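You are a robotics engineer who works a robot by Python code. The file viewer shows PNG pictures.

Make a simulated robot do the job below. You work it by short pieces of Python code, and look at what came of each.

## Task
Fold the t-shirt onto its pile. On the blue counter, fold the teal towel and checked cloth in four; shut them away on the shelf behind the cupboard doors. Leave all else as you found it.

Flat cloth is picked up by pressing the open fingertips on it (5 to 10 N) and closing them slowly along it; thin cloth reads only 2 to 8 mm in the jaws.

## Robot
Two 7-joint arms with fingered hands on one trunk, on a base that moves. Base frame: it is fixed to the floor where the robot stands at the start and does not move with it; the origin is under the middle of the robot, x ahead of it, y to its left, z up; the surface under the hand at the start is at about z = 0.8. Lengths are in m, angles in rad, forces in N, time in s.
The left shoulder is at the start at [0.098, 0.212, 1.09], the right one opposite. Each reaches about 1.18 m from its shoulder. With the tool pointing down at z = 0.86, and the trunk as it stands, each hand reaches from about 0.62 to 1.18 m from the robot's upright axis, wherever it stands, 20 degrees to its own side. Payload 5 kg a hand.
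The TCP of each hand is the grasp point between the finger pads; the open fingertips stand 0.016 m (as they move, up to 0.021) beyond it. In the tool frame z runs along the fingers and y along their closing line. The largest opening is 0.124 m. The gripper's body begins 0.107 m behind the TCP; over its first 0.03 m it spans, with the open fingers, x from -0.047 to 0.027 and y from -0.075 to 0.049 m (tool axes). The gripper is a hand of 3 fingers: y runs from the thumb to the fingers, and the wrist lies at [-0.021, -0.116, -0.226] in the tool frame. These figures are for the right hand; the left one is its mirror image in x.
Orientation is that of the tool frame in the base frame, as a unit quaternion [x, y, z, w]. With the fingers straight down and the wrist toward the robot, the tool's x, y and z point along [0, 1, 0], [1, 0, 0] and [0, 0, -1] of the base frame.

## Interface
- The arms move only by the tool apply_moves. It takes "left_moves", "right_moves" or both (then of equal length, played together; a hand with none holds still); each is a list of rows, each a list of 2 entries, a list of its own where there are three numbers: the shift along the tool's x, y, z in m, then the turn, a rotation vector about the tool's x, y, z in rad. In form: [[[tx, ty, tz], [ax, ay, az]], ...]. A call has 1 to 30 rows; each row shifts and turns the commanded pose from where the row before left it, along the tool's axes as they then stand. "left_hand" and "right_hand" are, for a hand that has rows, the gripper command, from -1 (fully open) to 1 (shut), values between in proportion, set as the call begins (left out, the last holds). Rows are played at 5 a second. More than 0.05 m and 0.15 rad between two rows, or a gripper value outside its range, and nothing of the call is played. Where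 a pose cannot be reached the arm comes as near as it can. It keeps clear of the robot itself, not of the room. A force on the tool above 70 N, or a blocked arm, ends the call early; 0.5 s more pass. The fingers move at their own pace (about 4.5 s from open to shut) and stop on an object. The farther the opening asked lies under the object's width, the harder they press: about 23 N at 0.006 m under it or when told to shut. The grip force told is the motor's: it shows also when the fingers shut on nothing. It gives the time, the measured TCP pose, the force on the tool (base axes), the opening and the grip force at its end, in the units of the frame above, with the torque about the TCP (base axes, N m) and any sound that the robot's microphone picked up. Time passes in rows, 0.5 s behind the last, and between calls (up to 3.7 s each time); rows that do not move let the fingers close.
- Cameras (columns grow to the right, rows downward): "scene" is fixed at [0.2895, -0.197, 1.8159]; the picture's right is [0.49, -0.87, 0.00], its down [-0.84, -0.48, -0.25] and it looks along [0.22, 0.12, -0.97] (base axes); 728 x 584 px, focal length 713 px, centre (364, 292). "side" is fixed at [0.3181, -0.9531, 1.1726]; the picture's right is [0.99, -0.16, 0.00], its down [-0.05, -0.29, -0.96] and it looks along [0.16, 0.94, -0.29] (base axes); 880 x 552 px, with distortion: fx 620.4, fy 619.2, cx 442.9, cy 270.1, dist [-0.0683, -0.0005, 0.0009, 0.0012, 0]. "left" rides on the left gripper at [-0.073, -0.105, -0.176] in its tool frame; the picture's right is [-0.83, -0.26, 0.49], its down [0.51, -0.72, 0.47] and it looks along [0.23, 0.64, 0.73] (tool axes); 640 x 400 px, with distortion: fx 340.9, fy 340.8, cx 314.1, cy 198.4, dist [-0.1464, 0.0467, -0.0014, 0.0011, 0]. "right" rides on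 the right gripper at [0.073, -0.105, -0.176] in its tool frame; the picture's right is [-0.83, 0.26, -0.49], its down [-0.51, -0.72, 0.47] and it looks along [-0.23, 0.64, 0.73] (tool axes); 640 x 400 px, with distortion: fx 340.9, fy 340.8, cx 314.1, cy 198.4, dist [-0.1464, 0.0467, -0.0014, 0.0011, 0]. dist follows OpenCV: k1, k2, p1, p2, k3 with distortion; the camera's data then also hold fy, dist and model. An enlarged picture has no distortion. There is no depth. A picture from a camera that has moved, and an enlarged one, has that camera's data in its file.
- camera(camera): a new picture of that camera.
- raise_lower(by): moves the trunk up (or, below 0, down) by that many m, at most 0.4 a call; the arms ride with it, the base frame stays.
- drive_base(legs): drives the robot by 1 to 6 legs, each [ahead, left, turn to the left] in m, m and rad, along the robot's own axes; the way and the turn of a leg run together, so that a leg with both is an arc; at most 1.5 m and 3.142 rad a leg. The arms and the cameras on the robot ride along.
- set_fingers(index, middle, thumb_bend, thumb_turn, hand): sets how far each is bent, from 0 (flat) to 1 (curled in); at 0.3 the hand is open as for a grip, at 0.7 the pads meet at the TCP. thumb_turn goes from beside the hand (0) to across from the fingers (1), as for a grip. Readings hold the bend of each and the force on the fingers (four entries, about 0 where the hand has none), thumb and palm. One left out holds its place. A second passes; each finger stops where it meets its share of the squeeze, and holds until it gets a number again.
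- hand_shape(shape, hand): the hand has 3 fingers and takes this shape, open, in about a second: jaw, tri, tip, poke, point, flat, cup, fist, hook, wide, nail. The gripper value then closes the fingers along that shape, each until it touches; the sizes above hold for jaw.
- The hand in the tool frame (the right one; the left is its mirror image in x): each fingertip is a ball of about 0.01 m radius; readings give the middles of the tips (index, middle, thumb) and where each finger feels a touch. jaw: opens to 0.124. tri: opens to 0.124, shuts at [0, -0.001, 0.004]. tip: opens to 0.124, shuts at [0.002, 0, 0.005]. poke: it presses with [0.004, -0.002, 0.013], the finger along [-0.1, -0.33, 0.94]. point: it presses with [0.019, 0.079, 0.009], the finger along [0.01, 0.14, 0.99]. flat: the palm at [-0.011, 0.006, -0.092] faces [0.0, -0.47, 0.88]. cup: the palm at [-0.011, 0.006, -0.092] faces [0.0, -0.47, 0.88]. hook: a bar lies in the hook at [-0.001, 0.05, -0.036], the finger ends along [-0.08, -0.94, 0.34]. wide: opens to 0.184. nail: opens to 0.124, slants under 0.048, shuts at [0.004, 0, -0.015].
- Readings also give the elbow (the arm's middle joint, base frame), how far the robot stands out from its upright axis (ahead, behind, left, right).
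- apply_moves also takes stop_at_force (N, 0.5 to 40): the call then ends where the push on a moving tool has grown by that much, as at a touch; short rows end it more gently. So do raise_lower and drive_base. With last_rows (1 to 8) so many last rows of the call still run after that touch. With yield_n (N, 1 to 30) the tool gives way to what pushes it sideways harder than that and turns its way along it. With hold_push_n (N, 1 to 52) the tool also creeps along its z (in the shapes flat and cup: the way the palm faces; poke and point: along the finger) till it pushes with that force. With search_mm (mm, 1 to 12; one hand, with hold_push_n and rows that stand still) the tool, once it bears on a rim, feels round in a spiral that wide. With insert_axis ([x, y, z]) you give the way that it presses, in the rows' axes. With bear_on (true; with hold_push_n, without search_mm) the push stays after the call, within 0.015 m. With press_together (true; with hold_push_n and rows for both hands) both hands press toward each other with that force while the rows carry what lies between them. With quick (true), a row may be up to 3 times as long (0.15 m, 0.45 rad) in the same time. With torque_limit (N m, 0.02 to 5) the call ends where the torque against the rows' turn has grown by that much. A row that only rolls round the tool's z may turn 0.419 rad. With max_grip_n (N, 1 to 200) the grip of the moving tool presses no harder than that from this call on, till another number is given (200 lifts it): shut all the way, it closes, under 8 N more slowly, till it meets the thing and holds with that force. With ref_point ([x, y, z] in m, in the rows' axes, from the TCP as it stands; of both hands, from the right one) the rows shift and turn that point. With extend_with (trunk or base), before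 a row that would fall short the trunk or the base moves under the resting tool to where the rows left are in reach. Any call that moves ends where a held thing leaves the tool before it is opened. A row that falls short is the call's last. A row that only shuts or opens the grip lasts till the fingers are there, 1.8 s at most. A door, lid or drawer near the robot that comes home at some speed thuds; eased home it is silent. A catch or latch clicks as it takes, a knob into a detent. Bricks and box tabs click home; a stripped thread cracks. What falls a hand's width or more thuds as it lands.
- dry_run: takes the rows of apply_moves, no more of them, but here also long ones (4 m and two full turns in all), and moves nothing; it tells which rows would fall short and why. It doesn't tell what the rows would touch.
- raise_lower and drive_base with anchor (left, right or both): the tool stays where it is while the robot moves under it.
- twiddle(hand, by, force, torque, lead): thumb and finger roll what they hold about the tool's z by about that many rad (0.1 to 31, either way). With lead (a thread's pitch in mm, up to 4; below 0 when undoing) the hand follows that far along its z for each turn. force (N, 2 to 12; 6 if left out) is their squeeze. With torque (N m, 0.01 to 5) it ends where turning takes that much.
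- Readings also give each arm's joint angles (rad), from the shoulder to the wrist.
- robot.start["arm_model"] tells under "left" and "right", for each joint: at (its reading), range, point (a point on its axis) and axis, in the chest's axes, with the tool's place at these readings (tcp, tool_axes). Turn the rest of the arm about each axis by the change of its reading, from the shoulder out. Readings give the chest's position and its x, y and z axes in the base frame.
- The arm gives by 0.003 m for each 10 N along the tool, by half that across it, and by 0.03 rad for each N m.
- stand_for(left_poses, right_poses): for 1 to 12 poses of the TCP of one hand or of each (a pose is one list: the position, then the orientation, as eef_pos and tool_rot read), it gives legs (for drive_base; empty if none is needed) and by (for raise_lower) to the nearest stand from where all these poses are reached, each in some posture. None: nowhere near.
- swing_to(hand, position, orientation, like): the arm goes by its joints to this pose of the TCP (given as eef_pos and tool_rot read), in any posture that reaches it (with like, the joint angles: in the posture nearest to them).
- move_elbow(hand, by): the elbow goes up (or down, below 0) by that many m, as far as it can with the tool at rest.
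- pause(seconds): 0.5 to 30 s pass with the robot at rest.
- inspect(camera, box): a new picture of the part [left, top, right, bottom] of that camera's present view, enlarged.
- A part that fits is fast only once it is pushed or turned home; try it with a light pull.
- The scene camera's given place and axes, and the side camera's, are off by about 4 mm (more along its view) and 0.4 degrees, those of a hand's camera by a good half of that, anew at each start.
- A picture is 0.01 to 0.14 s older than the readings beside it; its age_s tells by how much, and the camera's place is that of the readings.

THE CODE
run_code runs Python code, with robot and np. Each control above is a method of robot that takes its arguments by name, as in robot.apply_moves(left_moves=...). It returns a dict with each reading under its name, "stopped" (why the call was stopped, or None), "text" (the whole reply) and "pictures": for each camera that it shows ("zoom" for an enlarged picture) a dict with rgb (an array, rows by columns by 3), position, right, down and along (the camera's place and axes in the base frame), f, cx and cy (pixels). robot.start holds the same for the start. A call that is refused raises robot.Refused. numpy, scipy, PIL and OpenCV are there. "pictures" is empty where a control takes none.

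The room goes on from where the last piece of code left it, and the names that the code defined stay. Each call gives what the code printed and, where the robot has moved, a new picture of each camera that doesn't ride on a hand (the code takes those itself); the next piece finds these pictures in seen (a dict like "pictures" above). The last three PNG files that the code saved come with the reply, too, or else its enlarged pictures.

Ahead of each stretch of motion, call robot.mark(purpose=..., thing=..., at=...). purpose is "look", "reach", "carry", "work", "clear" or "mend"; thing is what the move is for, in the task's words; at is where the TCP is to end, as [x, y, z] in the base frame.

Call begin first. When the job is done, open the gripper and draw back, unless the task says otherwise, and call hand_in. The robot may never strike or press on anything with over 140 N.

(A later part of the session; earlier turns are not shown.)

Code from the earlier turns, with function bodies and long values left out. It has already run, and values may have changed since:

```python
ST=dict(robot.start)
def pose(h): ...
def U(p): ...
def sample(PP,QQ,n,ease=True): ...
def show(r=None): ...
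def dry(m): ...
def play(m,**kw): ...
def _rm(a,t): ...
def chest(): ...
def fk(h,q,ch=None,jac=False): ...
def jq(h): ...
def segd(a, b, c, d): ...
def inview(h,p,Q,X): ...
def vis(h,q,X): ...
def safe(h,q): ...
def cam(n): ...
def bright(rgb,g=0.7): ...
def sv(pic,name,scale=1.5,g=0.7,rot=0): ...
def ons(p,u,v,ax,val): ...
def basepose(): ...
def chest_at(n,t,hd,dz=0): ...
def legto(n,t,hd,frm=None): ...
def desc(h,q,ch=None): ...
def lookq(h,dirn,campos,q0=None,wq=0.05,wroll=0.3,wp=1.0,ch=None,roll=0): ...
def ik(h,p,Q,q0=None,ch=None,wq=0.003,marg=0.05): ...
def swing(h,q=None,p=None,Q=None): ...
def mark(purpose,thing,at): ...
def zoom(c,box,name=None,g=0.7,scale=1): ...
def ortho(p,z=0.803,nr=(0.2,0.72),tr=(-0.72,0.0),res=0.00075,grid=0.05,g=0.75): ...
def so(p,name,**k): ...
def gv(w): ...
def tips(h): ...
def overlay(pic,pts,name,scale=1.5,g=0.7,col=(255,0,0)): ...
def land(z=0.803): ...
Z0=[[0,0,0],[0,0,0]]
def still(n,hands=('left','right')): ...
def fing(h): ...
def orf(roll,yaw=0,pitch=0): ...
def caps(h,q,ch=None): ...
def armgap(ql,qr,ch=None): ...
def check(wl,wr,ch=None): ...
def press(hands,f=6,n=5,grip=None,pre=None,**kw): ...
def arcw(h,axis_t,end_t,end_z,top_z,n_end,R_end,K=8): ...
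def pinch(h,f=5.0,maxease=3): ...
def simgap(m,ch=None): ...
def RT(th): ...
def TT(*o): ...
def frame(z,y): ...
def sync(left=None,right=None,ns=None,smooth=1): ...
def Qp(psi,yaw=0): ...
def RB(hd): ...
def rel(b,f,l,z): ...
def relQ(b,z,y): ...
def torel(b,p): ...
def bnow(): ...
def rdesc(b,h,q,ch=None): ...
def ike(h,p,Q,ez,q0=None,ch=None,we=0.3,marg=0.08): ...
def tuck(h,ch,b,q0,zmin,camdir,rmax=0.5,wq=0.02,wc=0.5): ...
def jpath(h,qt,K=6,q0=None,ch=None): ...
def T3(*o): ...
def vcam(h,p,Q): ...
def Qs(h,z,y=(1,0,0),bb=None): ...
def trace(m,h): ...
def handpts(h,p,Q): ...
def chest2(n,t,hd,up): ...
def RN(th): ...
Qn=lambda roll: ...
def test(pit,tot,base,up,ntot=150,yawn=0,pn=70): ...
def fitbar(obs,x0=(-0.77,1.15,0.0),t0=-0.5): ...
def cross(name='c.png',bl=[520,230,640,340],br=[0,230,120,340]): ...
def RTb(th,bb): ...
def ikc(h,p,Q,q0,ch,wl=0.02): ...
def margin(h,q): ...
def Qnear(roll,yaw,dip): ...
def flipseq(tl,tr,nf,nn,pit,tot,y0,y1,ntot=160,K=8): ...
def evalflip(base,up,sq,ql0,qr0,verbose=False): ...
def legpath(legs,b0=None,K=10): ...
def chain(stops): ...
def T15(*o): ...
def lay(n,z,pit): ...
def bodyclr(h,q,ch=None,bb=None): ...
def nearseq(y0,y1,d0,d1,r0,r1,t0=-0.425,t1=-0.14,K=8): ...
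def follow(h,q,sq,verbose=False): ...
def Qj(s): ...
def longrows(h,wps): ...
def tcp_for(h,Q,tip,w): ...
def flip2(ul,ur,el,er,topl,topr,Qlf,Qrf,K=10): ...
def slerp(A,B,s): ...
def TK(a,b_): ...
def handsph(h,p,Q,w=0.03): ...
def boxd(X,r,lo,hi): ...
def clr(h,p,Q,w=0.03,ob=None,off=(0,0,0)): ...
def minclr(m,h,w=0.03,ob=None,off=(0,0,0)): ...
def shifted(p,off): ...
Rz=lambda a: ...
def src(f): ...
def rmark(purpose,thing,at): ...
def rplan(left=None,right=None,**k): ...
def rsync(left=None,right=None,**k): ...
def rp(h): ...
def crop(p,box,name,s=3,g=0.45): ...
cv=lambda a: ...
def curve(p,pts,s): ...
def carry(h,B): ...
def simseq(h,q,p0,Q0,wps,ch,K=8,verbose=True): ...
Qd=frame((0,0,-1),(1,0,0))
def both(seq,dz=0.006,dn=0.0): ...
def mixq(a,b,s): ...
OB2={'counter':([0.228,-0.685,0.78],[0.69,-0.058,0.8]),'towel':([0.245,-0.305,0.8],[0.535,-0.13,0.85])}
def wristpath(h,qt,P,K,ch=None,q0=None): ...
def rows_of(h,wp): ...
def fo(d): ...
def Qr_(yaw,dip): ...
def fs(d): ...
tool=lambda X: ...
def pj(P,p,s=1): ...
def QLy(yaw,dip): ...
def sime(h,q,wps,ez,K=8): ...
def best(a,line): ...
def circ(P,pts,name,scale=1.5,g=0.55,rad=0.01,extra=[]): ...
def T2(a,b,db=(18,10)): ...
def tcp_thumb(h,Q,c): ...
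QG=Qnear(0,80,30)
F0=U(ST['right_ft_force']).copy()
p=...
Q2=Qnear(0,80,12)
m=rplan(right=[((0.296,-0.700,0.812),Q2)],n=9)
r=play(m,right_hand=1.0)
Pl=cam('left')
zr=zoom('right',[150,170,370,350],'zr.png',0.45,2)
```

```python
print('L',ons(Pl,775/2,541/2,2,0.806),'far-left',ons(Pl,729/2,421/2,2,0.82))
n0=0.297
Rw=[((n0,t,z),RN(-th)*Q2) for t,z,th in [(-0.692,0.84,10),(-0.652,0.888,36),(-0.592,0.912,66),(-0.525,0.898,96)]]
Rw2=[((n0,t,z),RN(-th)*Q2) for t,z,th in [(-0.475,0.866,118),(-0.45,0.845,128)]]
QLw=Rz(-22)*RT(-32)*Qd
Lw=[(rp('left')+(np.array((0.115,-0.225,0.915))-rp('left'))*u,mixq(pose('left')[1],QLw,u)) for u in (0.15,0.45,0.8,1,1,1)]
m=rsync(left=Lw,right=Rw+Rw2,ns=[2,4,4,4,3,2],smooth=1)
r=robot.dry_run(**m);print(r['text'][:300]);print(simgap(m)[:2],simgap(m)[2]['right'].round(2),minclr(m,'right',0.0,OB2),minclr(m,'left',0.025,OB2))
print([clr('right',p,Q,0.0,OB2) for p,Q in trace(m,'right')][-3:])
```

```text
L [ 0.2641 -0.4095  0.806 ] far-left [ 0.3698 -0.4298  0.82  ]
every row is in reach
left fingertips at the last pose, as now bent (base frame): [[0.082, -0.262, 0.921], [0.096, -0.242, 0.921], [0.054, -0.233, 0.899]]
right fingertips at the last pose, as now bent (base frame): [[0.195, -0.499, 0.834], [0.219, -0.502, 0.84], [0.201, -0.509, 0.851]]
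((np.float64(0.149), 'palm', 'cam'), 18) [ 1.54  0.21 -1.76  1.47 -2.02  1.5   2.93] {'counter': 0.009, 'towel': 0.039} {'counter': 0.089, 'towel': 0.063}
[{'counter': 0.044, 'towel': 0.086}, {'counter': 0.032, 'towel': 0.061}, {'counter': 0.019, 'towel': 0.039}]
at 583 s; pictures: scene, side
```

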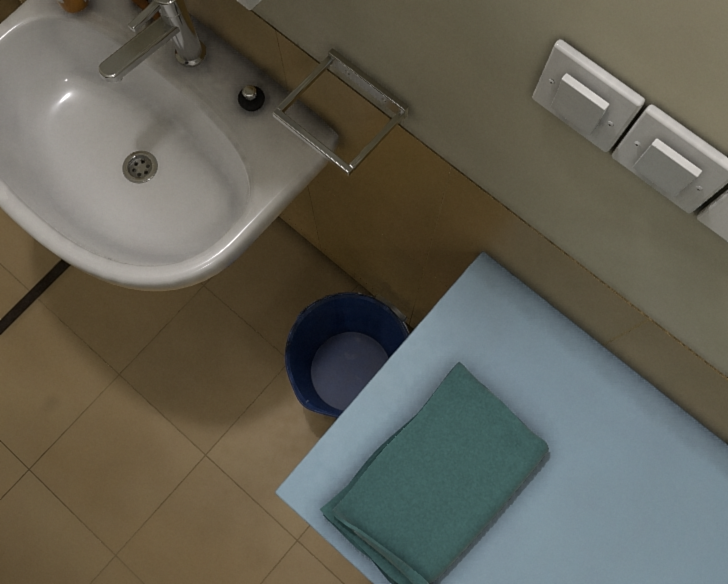

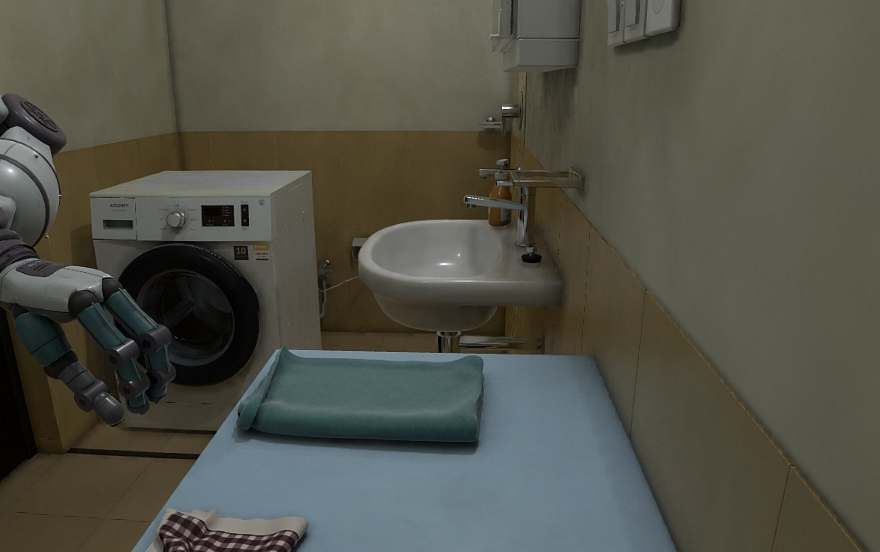

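```python
m=rsync(left=Lw[:4],right=Rw,ns=[2,4,4,4],smooth=1)
rmark('work','checked cloth',(n0,-0.45,0.848))
r=play(m);show(r);print(jq('right').round(2))
Pl=cam('left');Pr=cam('right');sv(Pl,'l.png',2);sv(Pr,'r.png',2)
zd=zoom('side',[80,380,380,552],'zd.png',0.55,1.5)
```

```text
stopped: None | clock 587.5 | sound []
left room [ 0.1163 -0.2242  0.9141] z-ax [ 0.49 -0.2  -0.85] y-ax [ 0.79 -0.32  0.53] F [-0.9 -0.2 -0.6] w 0.0252 gf 0.1 elb [-0.33  0.16  1.28]
right room [ 0.2974 -0.5231  0.8963] z-ax [ 0.17 -0.31 -0.94] y-ax [ 0.03  0.95 -0.31] F [1.1 1.7 1.4] w 0.0 gf 10.1 elb [ 0.13 -0.97  1.25]
base room [-0.3344 -0.5304] 4.9 chest [-0.3194 -0.5315  1.3502] out [0.66, 0.26, 0.77, 0.56]
[ 1.6   0.65 -1.7   1.83 -1.9   1.    2.86]
at 588 s; pictures: scene, side, l.png, r.png, zd.png
```

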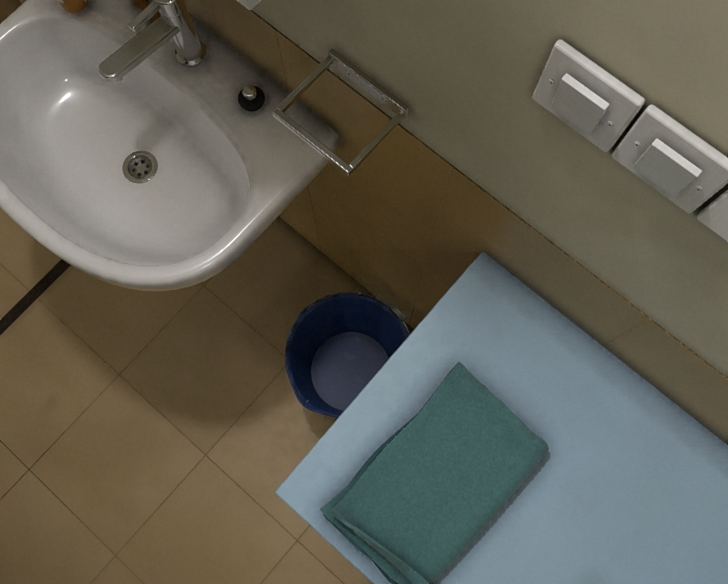

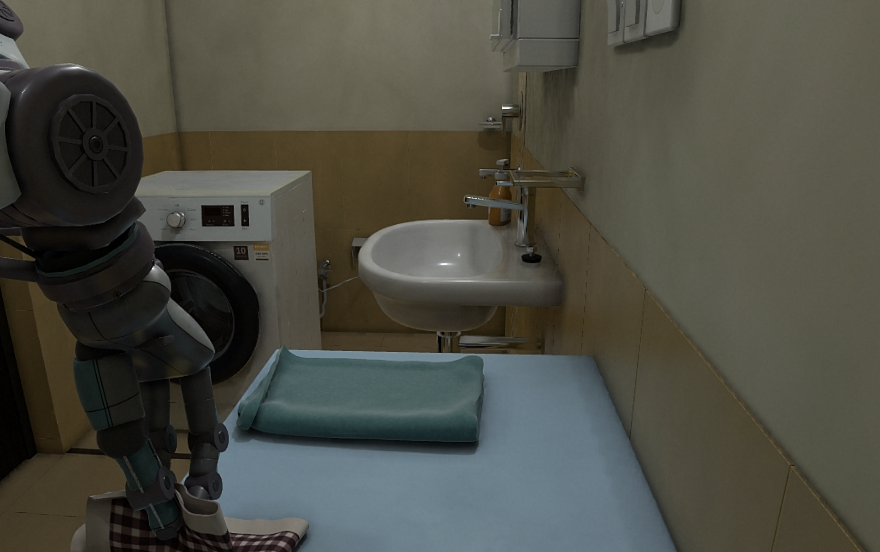

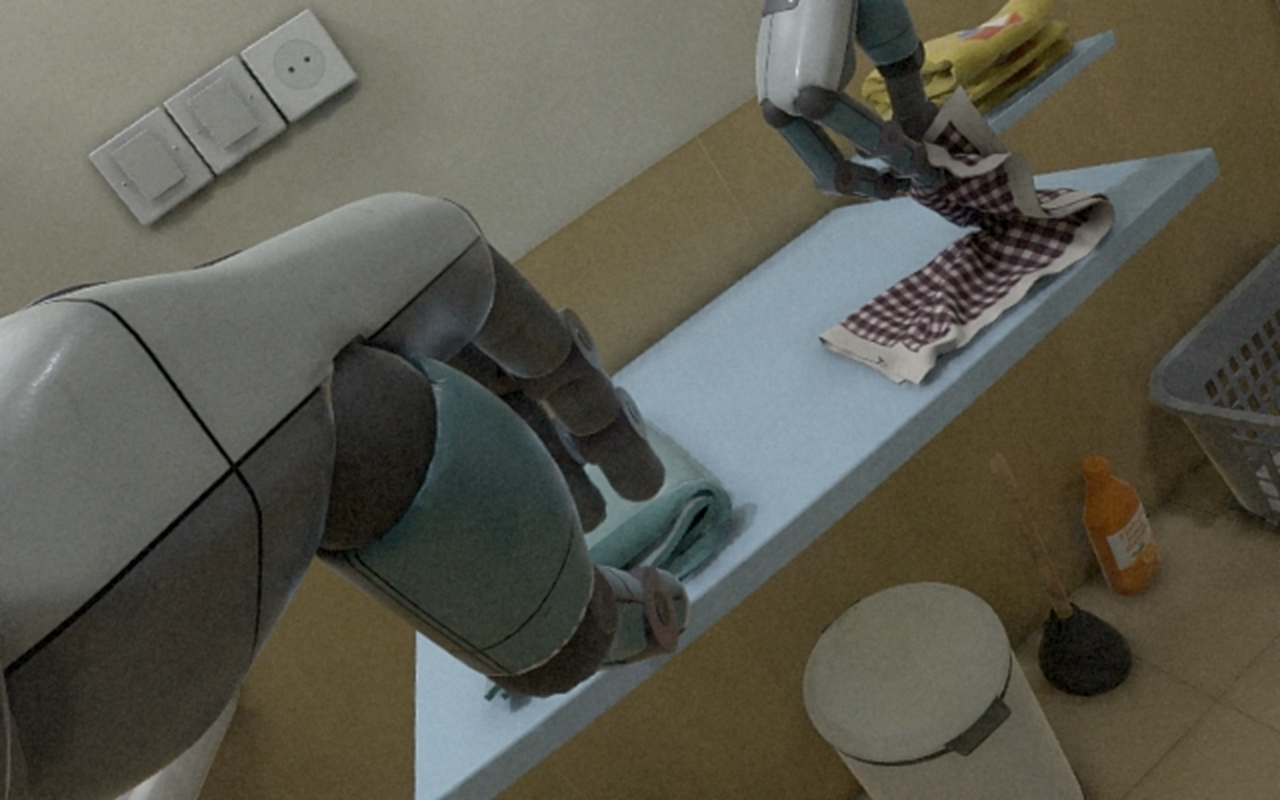

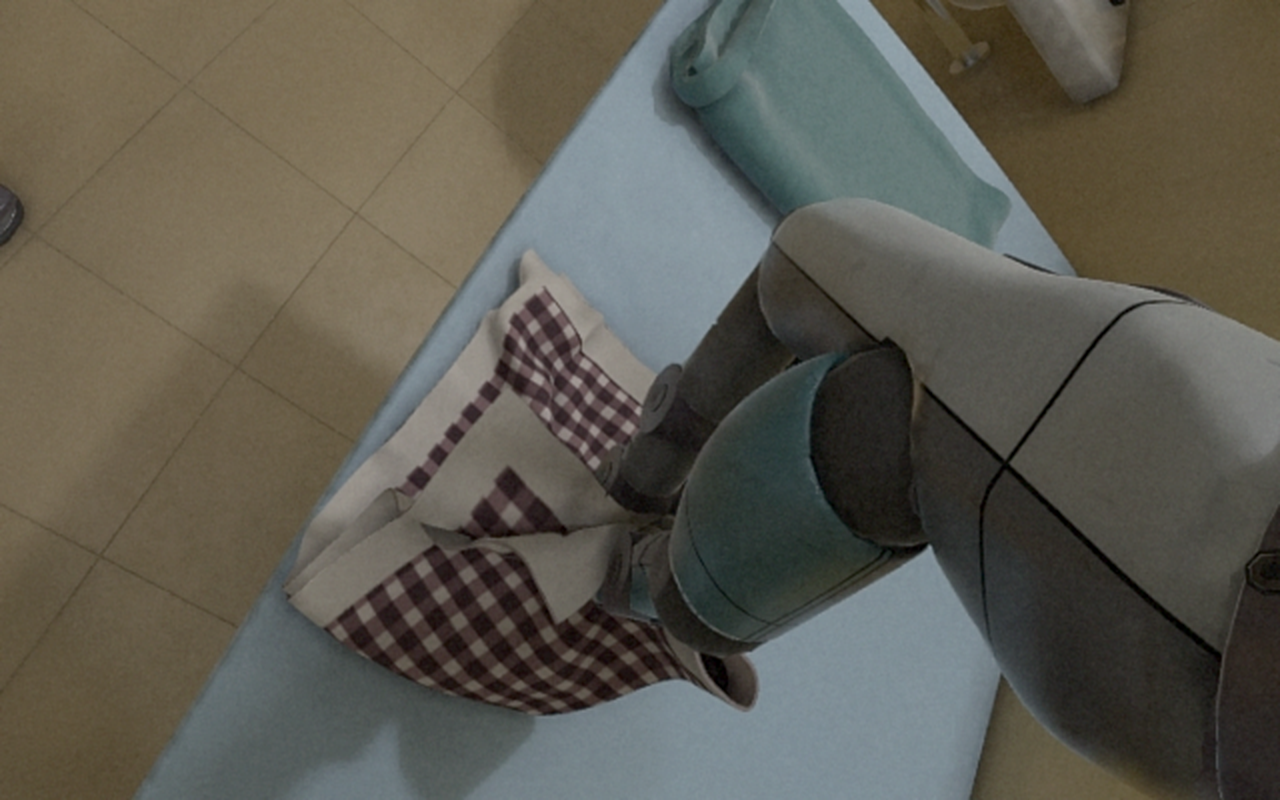

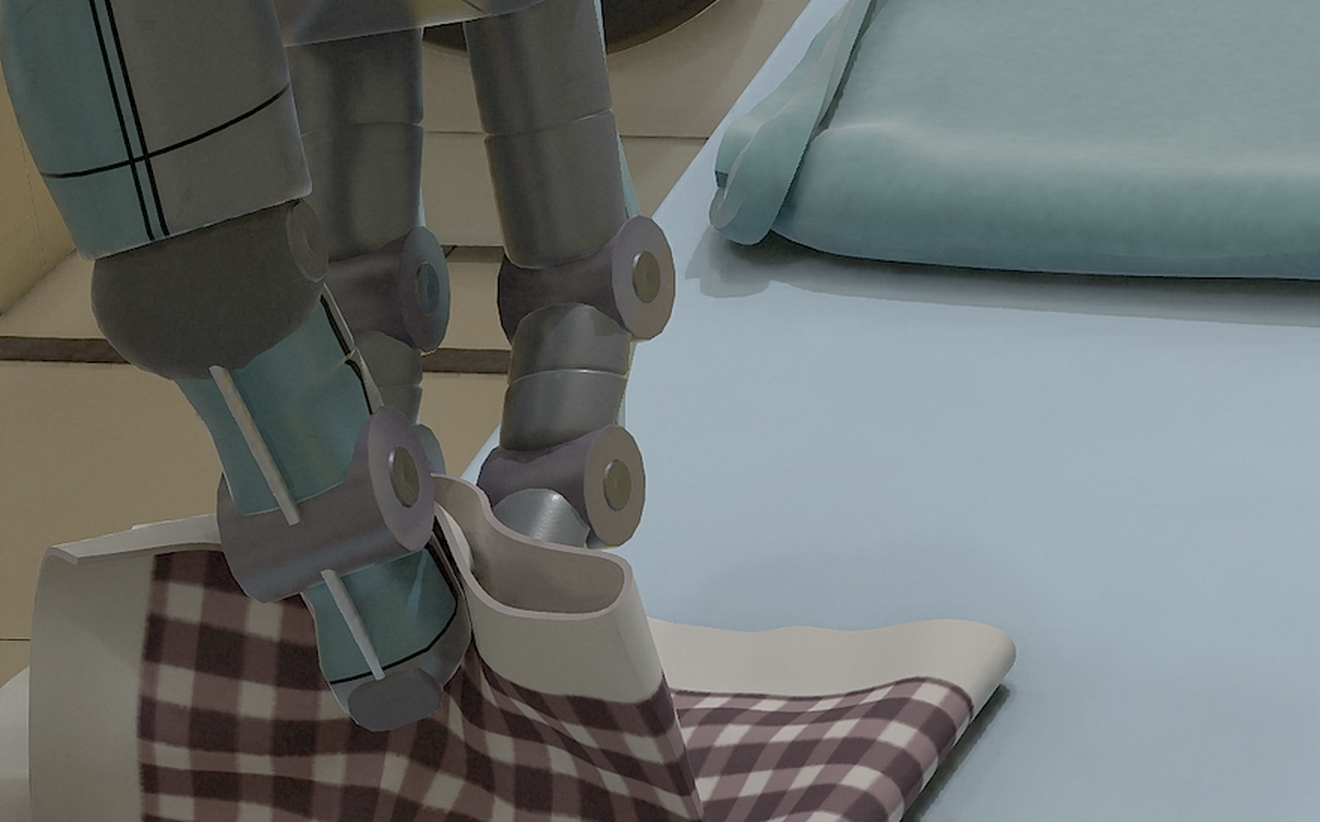

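```python
zl=zoom('left',[390,30,590,210],'zl.png',0.55,2);zr=zoom('right',[120,110,400,370],'zr.png',0.55,2)
print('near-left',ons(Pr,528/2,250/2,2,0.811),'left hem',ons(Pr,600/2,315/2,2,0.815),ons(Pr,655/2,375/2,2,0.812))
print('roll near',ons(Pr,290/2,597/2,2,0.825),'edge',ons(Pr,440/2,315/2,2,0.807),ons(Pr,200/2,690/2,2,0.807))
print('A',TT((Pl,961/2,86/2),(Pr,556/2,624/2)),'S',TT((Pl,1030/2,215/2),(Pr,508/2,388/2)),'far corner',TT((zd,630/1.5,570/1.5),(Pr,752/2,705/2)))
```

```text
near-left [ 0.2346 -0.4168  0.811 ] left hem [ 0.2778 -0.4224  0.815 ] [ 0.3178 -0.4279  0.812 ]
roll near [ 0.226  -0.5878  0.825 ] edge [ 0.219  -0.4649  0.807 ] [ 0.2184 -0.6306  0.807 ]
A (array([ 0.2692, -0.5577,  0.9314]), [0.002, 0.002]) S (array([ 0.2322, -0.5053,  0.8652]), [0.016, 0.016]) far corner (array([ 0.3476, -0.5523,  0.9182]), [0.0007, 0.0007])
at 588 s; pictures: zl.png, zr.png
```

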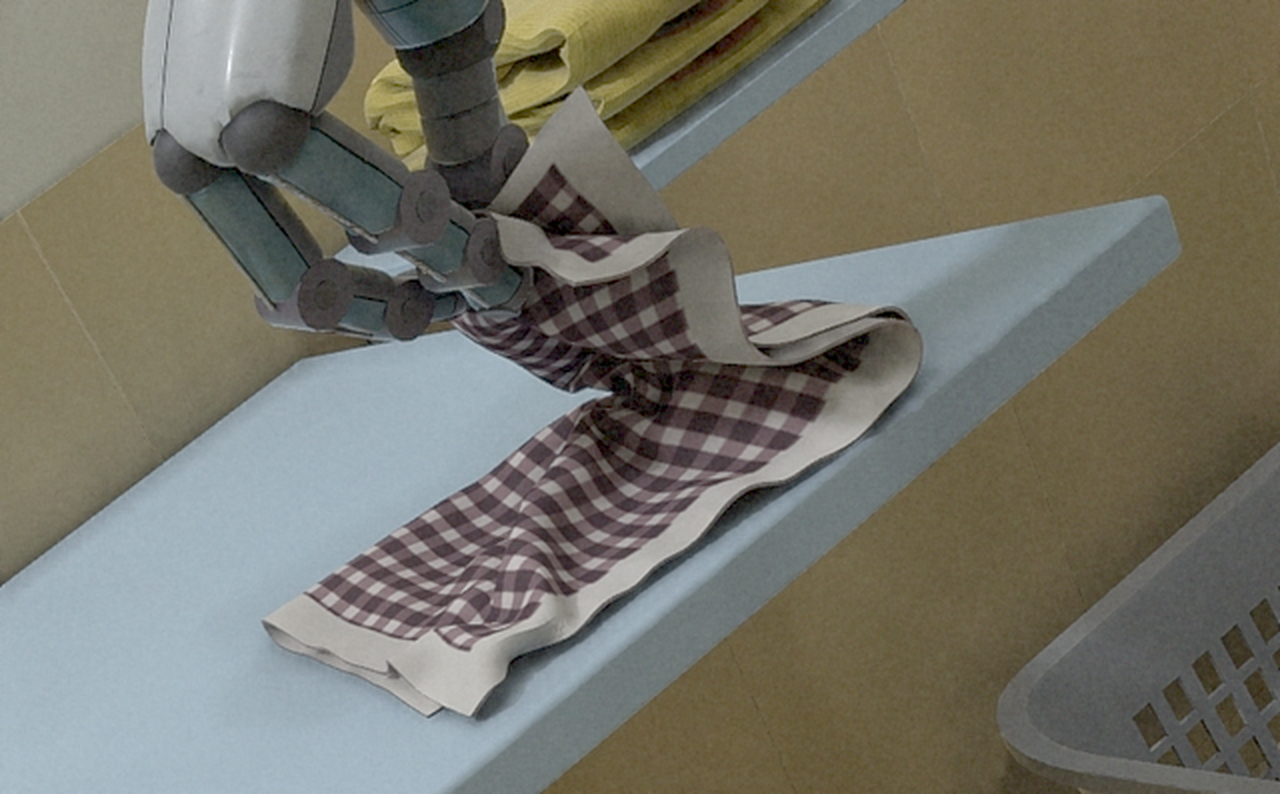

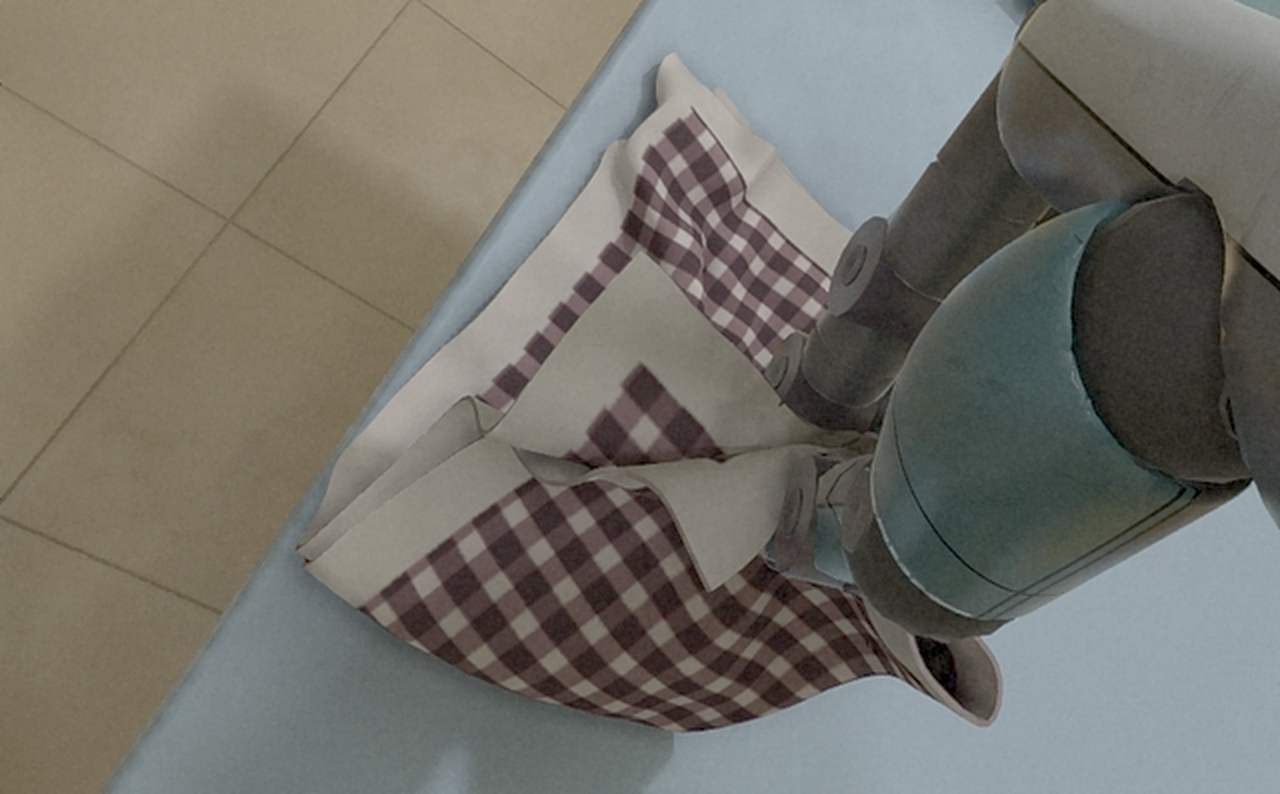

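```python
Rw2=[((n0,t,z),RN(-th)*Q2) for t,z,th in [(-0.478,0.868,116),(-0.450,0.846,126)]]
m=rsync(right=Rw2,ns=[4,3],smooth=1)
r=robot.dry_run(**m);print(r['text'][:40],[clr('right',p,Q,0.0,OB2) for p,Q in trace(m,'right')][-1])
r=play(m);show(r);print(jq('right').round(2))
zl=zoom('left',[340,40,580,230],'zl.png',0.55,2);zr=zoom('right',[120,110,440,400],'zr.png',0.55,2)
zd=zoom('side',[80,380,380,552],'zd.png',0.55,1.5)
```

```text
every row is in reach
right fingertips a {'counter': 0.021, 'towel': 0.042}
stopped: None | clock 590.2 | sound []
left room [ 0.1161 -0.2237  0.9134] z-ax [ 0.49 -0.2  -0.85] y-ax [ 0.79 -0.32  0.53] F [-0.7 -0.  -0.7] w 0.0252 gf 0.1 elb [-0.33  0.16  1.28]
right room [ 0.2965 -0.4494  0.8468] z-ax [ 0.17 -0.73 -0.66] y-ax [ 0.04  0.67 -0.74] F [2.3 3.  1.6] w 0.0 gf 10.2 elb [ 0.19 -0.76  1.24]
base room [-0.3344 -0.5304] 4.9 chest [-0.3199 -0.5313  1.3509] out [0.69, 0.26, 0.77, 0.36]
[ 1.62  0.21 -1.87  1.5  -1.93  1.38  2.97]
at 590 s; pictures: scene, side, zl.png, zr.png, zd.png
```

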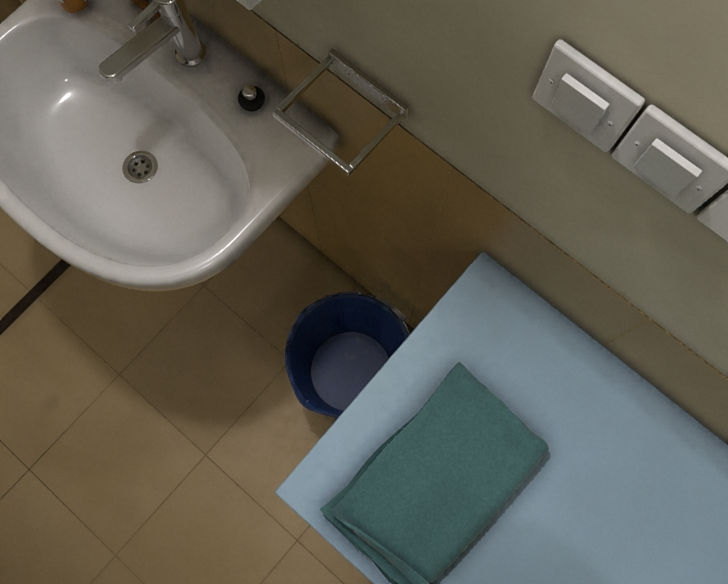

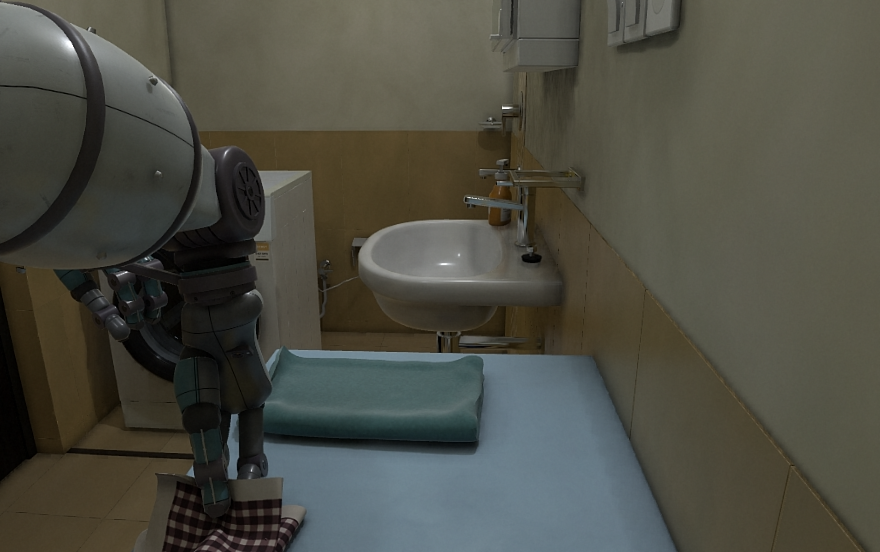

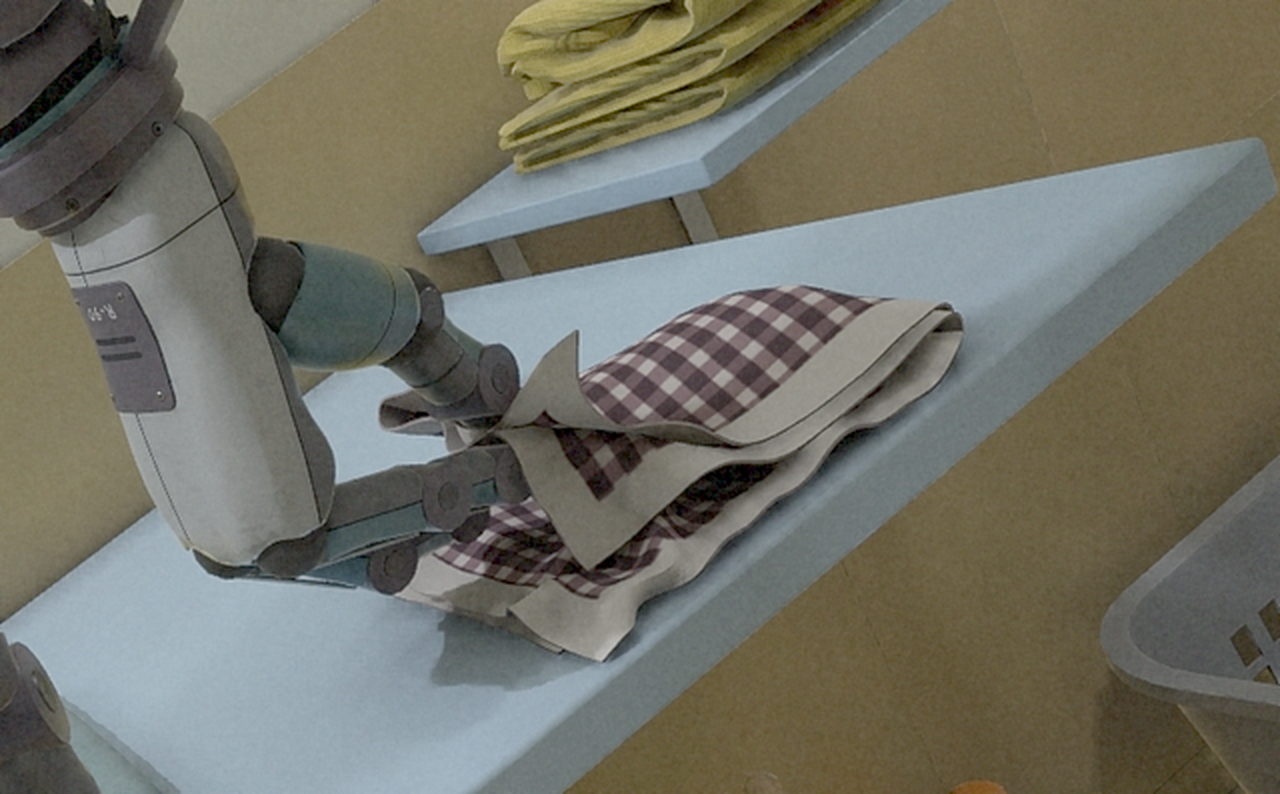

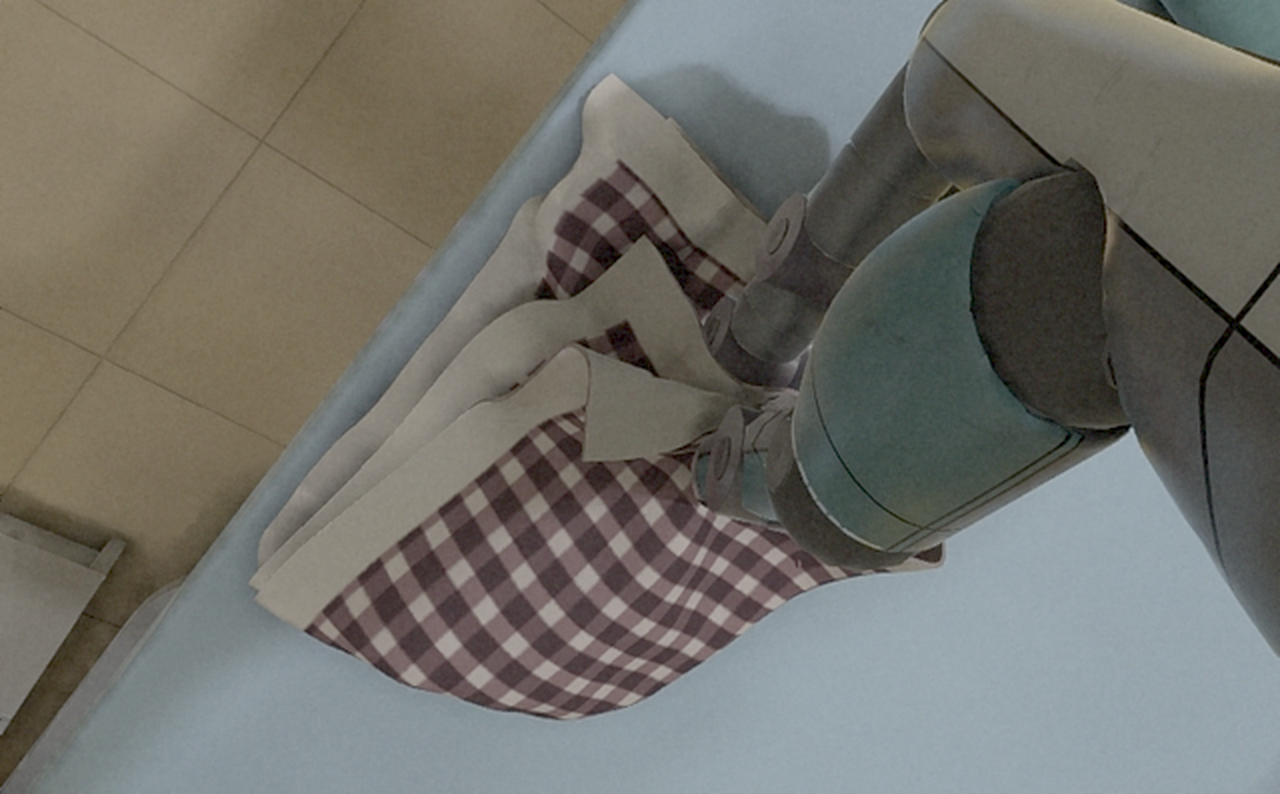

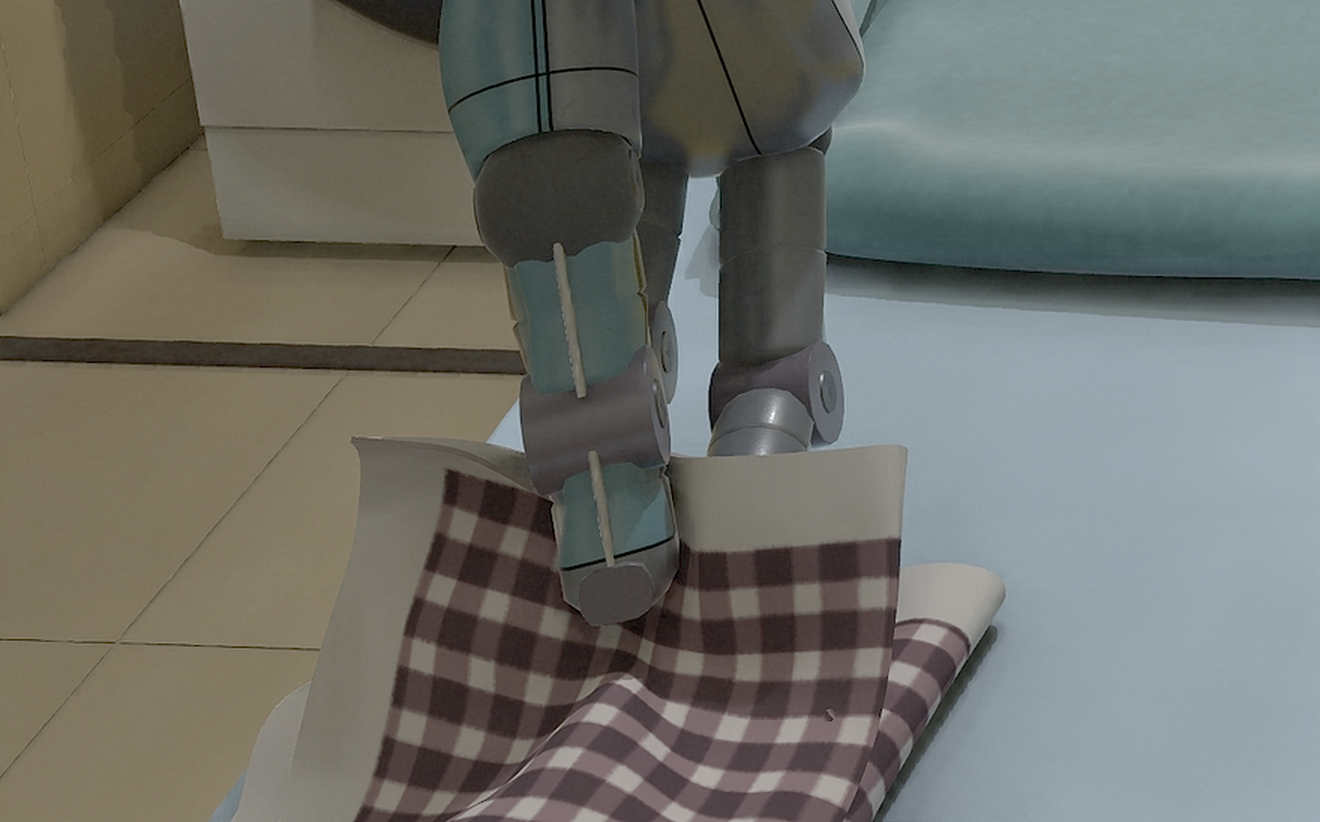

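```python
print('S',TT((zl,590/2,570/2),(zr,645/2,237/2)))
print('A',TT((zl,578/2,330/2),(zr,583/2,460/2),(zd,352/1.5,437/1.5)))
print('D',TT((zl,603/2,660/2),(zr,612/2,74/2)))
print('roll',TT((zl,948/2,303/2),(zr,255/2,597/2)))
print('far top',TT((zl,378/2,405/2),(zd,907/1.5,447/1.5)),TT((zr,943/2,560/2),(zd,907/1.5,447/1.5)))
print('far bottom',ons(zd,990/1.5,570/1.5,2,0.815))
```

```text
S (array([ 0.2554, -0.4291,  0.8227]), [0.0014, 0.0014])
A (array([ 0.2576, -0.4652,  0.8815]), [0.0048, 0.0032, 0.0032])
D (array([ 0.2256, -0.4015,  0.8142]), [0.0017, 0.0017])
roll (array([ 0.2304, -0.5582,  0.8297]), [0.0008, 0.0008])
far top (array([ 0.3596, -0.4513,  0.8723]), [0.0042, 0.0042]) (array([ 0.3558, -0.4478,  0.8657]), [0.0004, 0.0004])
far bottom [ 0.3608 -0.4191  0.815 ]
at 590 s; pictures: none, as the robot has not moved
```

```python
Qe=RN(-130)*Q2
m=rplan(right=[((0.295,-0.437,0.846),Qe)],n=3);r=robot.dry_run(**m);print(r['text'][:60],[clr('right',p,Q,0.0,OB2) for p,Q in trace(m,'right')][-1])
r=play(m)
p=rp('right')
Rw=[(p+[0,0.002,0.008],Qe),(p+[0,0.035,0.022],RN(-124)*Q2),(p+[-0.005,0.042,0.065],RN(-112)*Q2)]
m=rsync(right=Rw,ns=[4,4,3],smooth=1);print(minclr(m,'right',0.022,OB2),simgap(m)[:2]);print(robot.dry_run(**m)['text'][:60])
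rmark('clear','checked cloth',Rw[-1][0])
r=play(m,right_hand=gv(0.022));show(r);print(jq('right').round(2))
Pl=cam('left');Pr=cam('right')
zl=zoom('left',[340,40,580,230],'zl.png',0.55,2);sv(Pr,'r.png',2)
zd=zoom('side',[80,380,380,552],'zd.png',0.55,1.5)
```

```text
every row is in reach
right fingertips at the last pose, as  {'counter': 0.018, 'towel': 0.025}
{'counter': 0.013, 'towel': 0.021} ((np.float64(0.127), 'palm', 'cam'), 6)
every row is in reach
right fingertips at the last pose, as 
stopped: None | clock 594.4 | sound []
left room [ 0.1159 -0.2239  0.9133] z-ax [ 0.49 -0.2  -0.85] y-ax [ 0.79 -0.32  0.53] F [-0.8  0.1 -0.8] w 0.0252 gf 0.1 elb [-0.33  0.16  1.28]
right room [ 0.2904 -0.396   0.9106] z-ax [ 0.17 -0.55 -0.82] y-ax [ 0.03  0.83 -0.56] F [1.4 2.1 1.7] w 0.023 gf 0.0 elb [ 0.19 -0.79  1.26]
base room [-0.3344 -0.5305] 4.9 chest [-0.3197 -0.5315  1.3502] out [0.68, 0.26, 0.77, 0.38]
[ 1.66  0.26 -1.74  1.6  -1.9   1.29  3.  ]
at 594 s; pictures: scene, side, zl.png, r.png, zd.png
```

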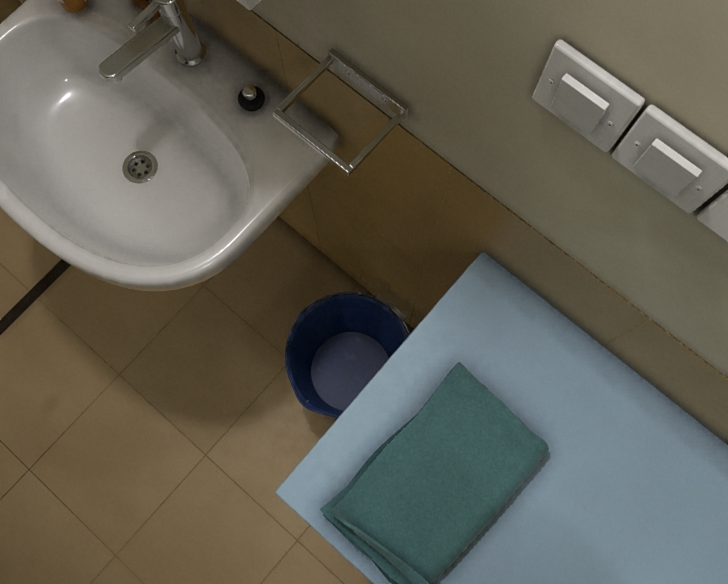

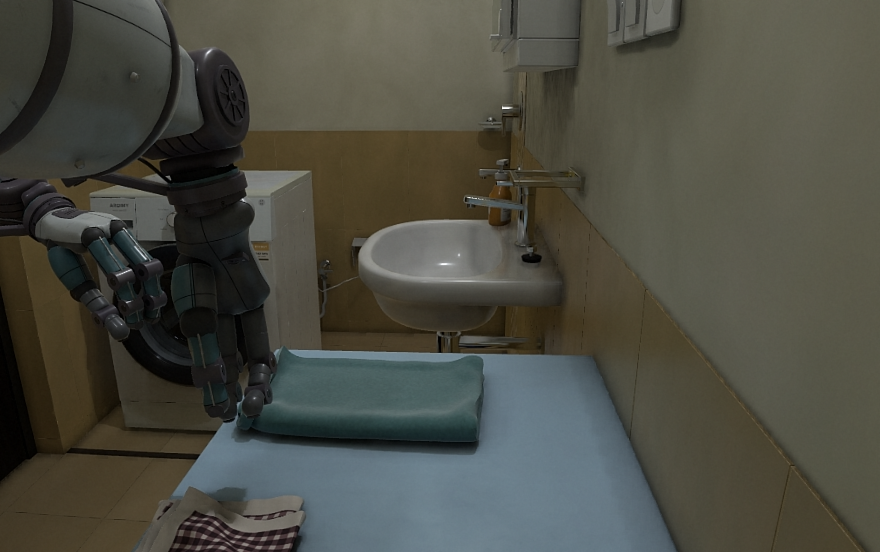

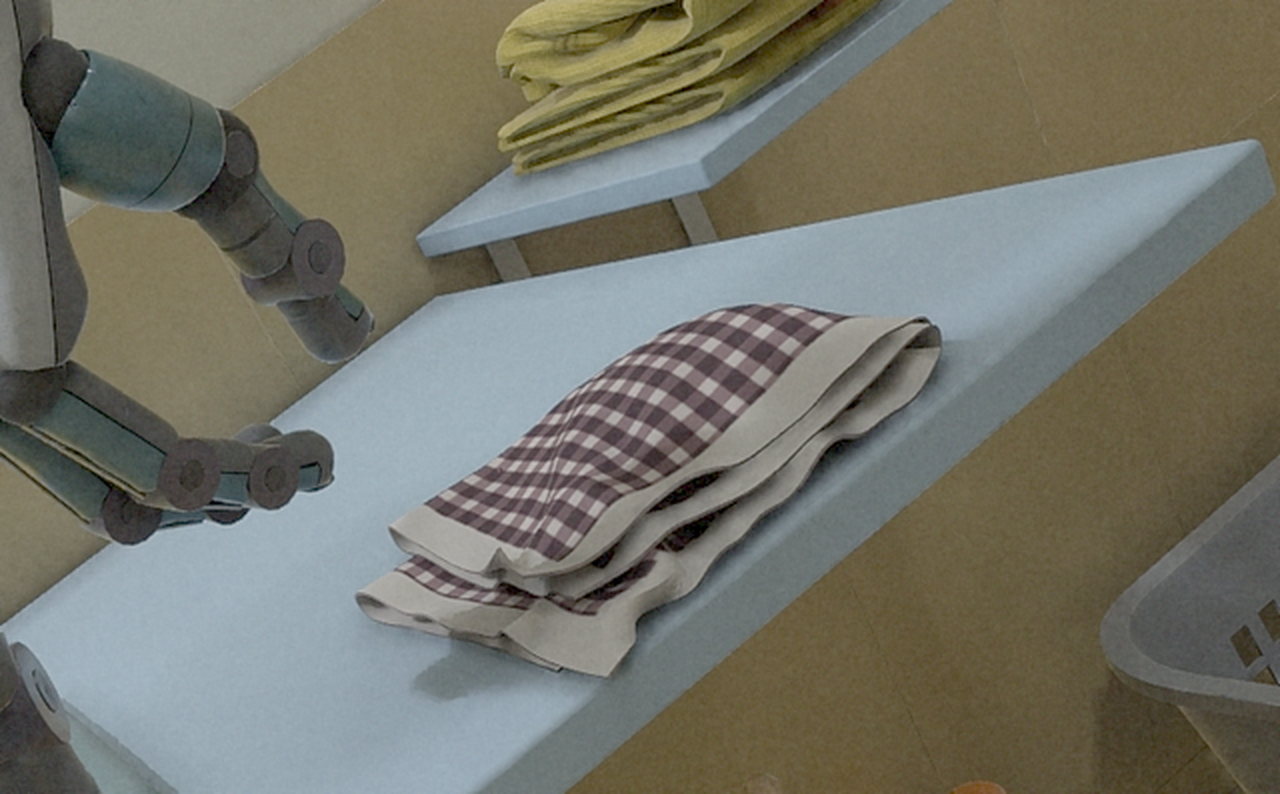

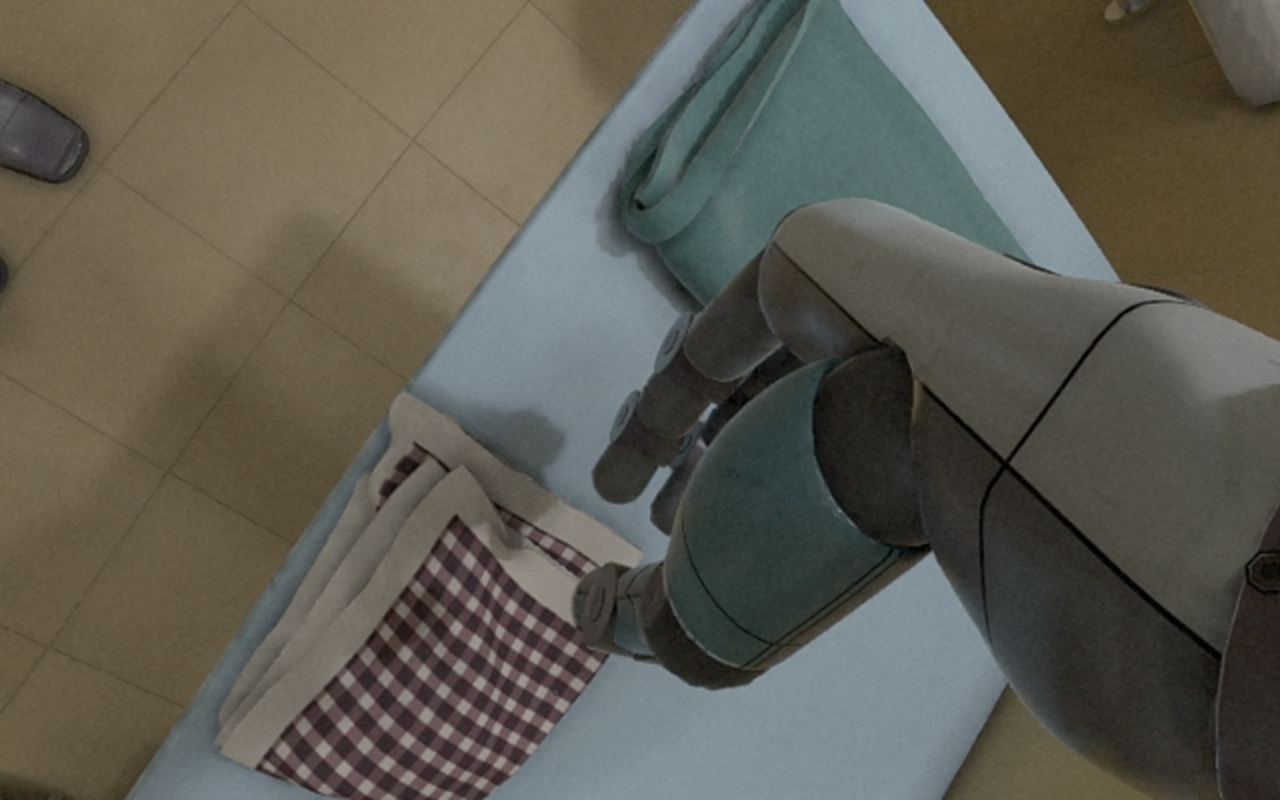

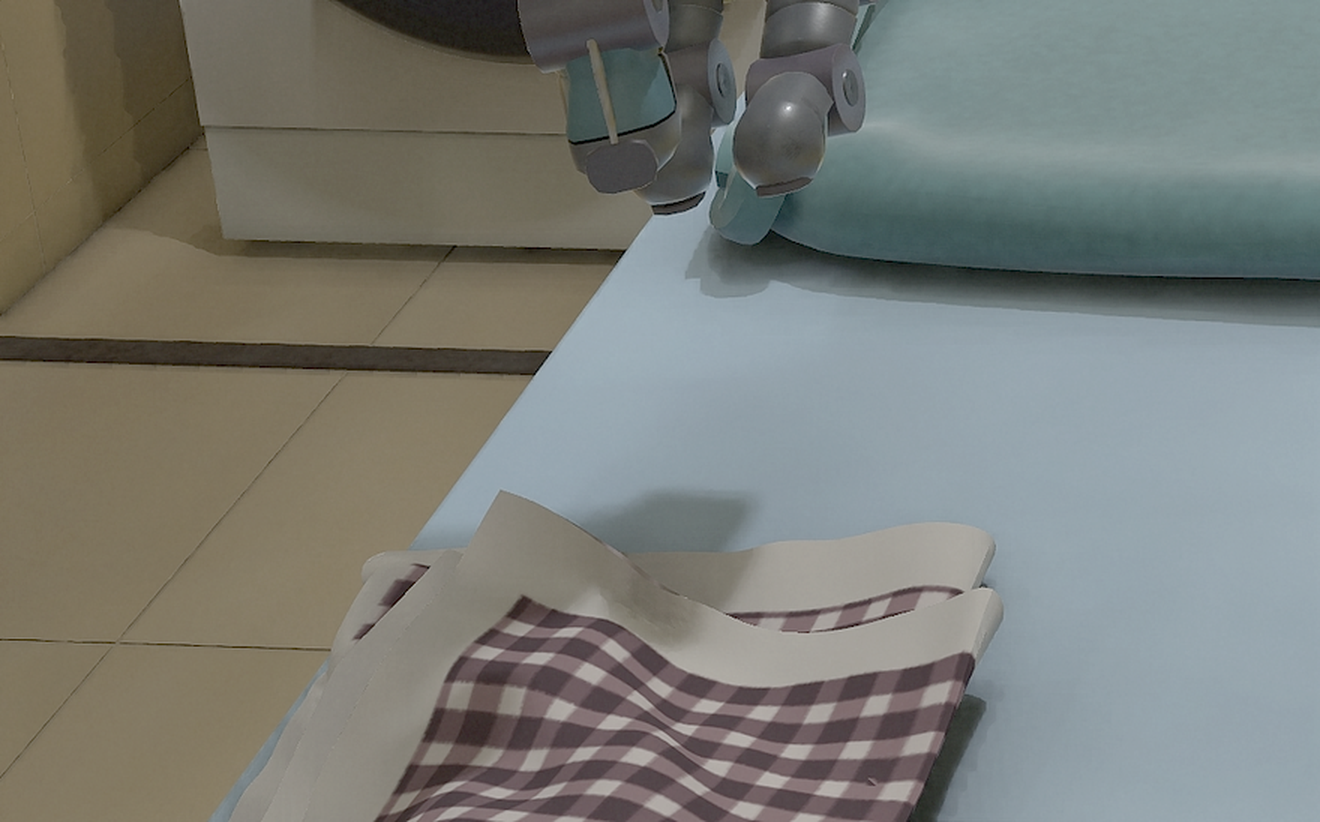

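```python
zr=zoom('right',[100,170,340,400],'zr.png',0.55,2)
zl2=zoom('left',[395,145,495,220],'zl2.png',0.55,2)
so(Pr,'o.png',z=0.818,nr=(0.19,0.41),tr=(-0.62,-0.34),res=0.0003,grid=0.02)
```

```text
at 594 s; pictures: zr.png, zl2.png, o.png
```

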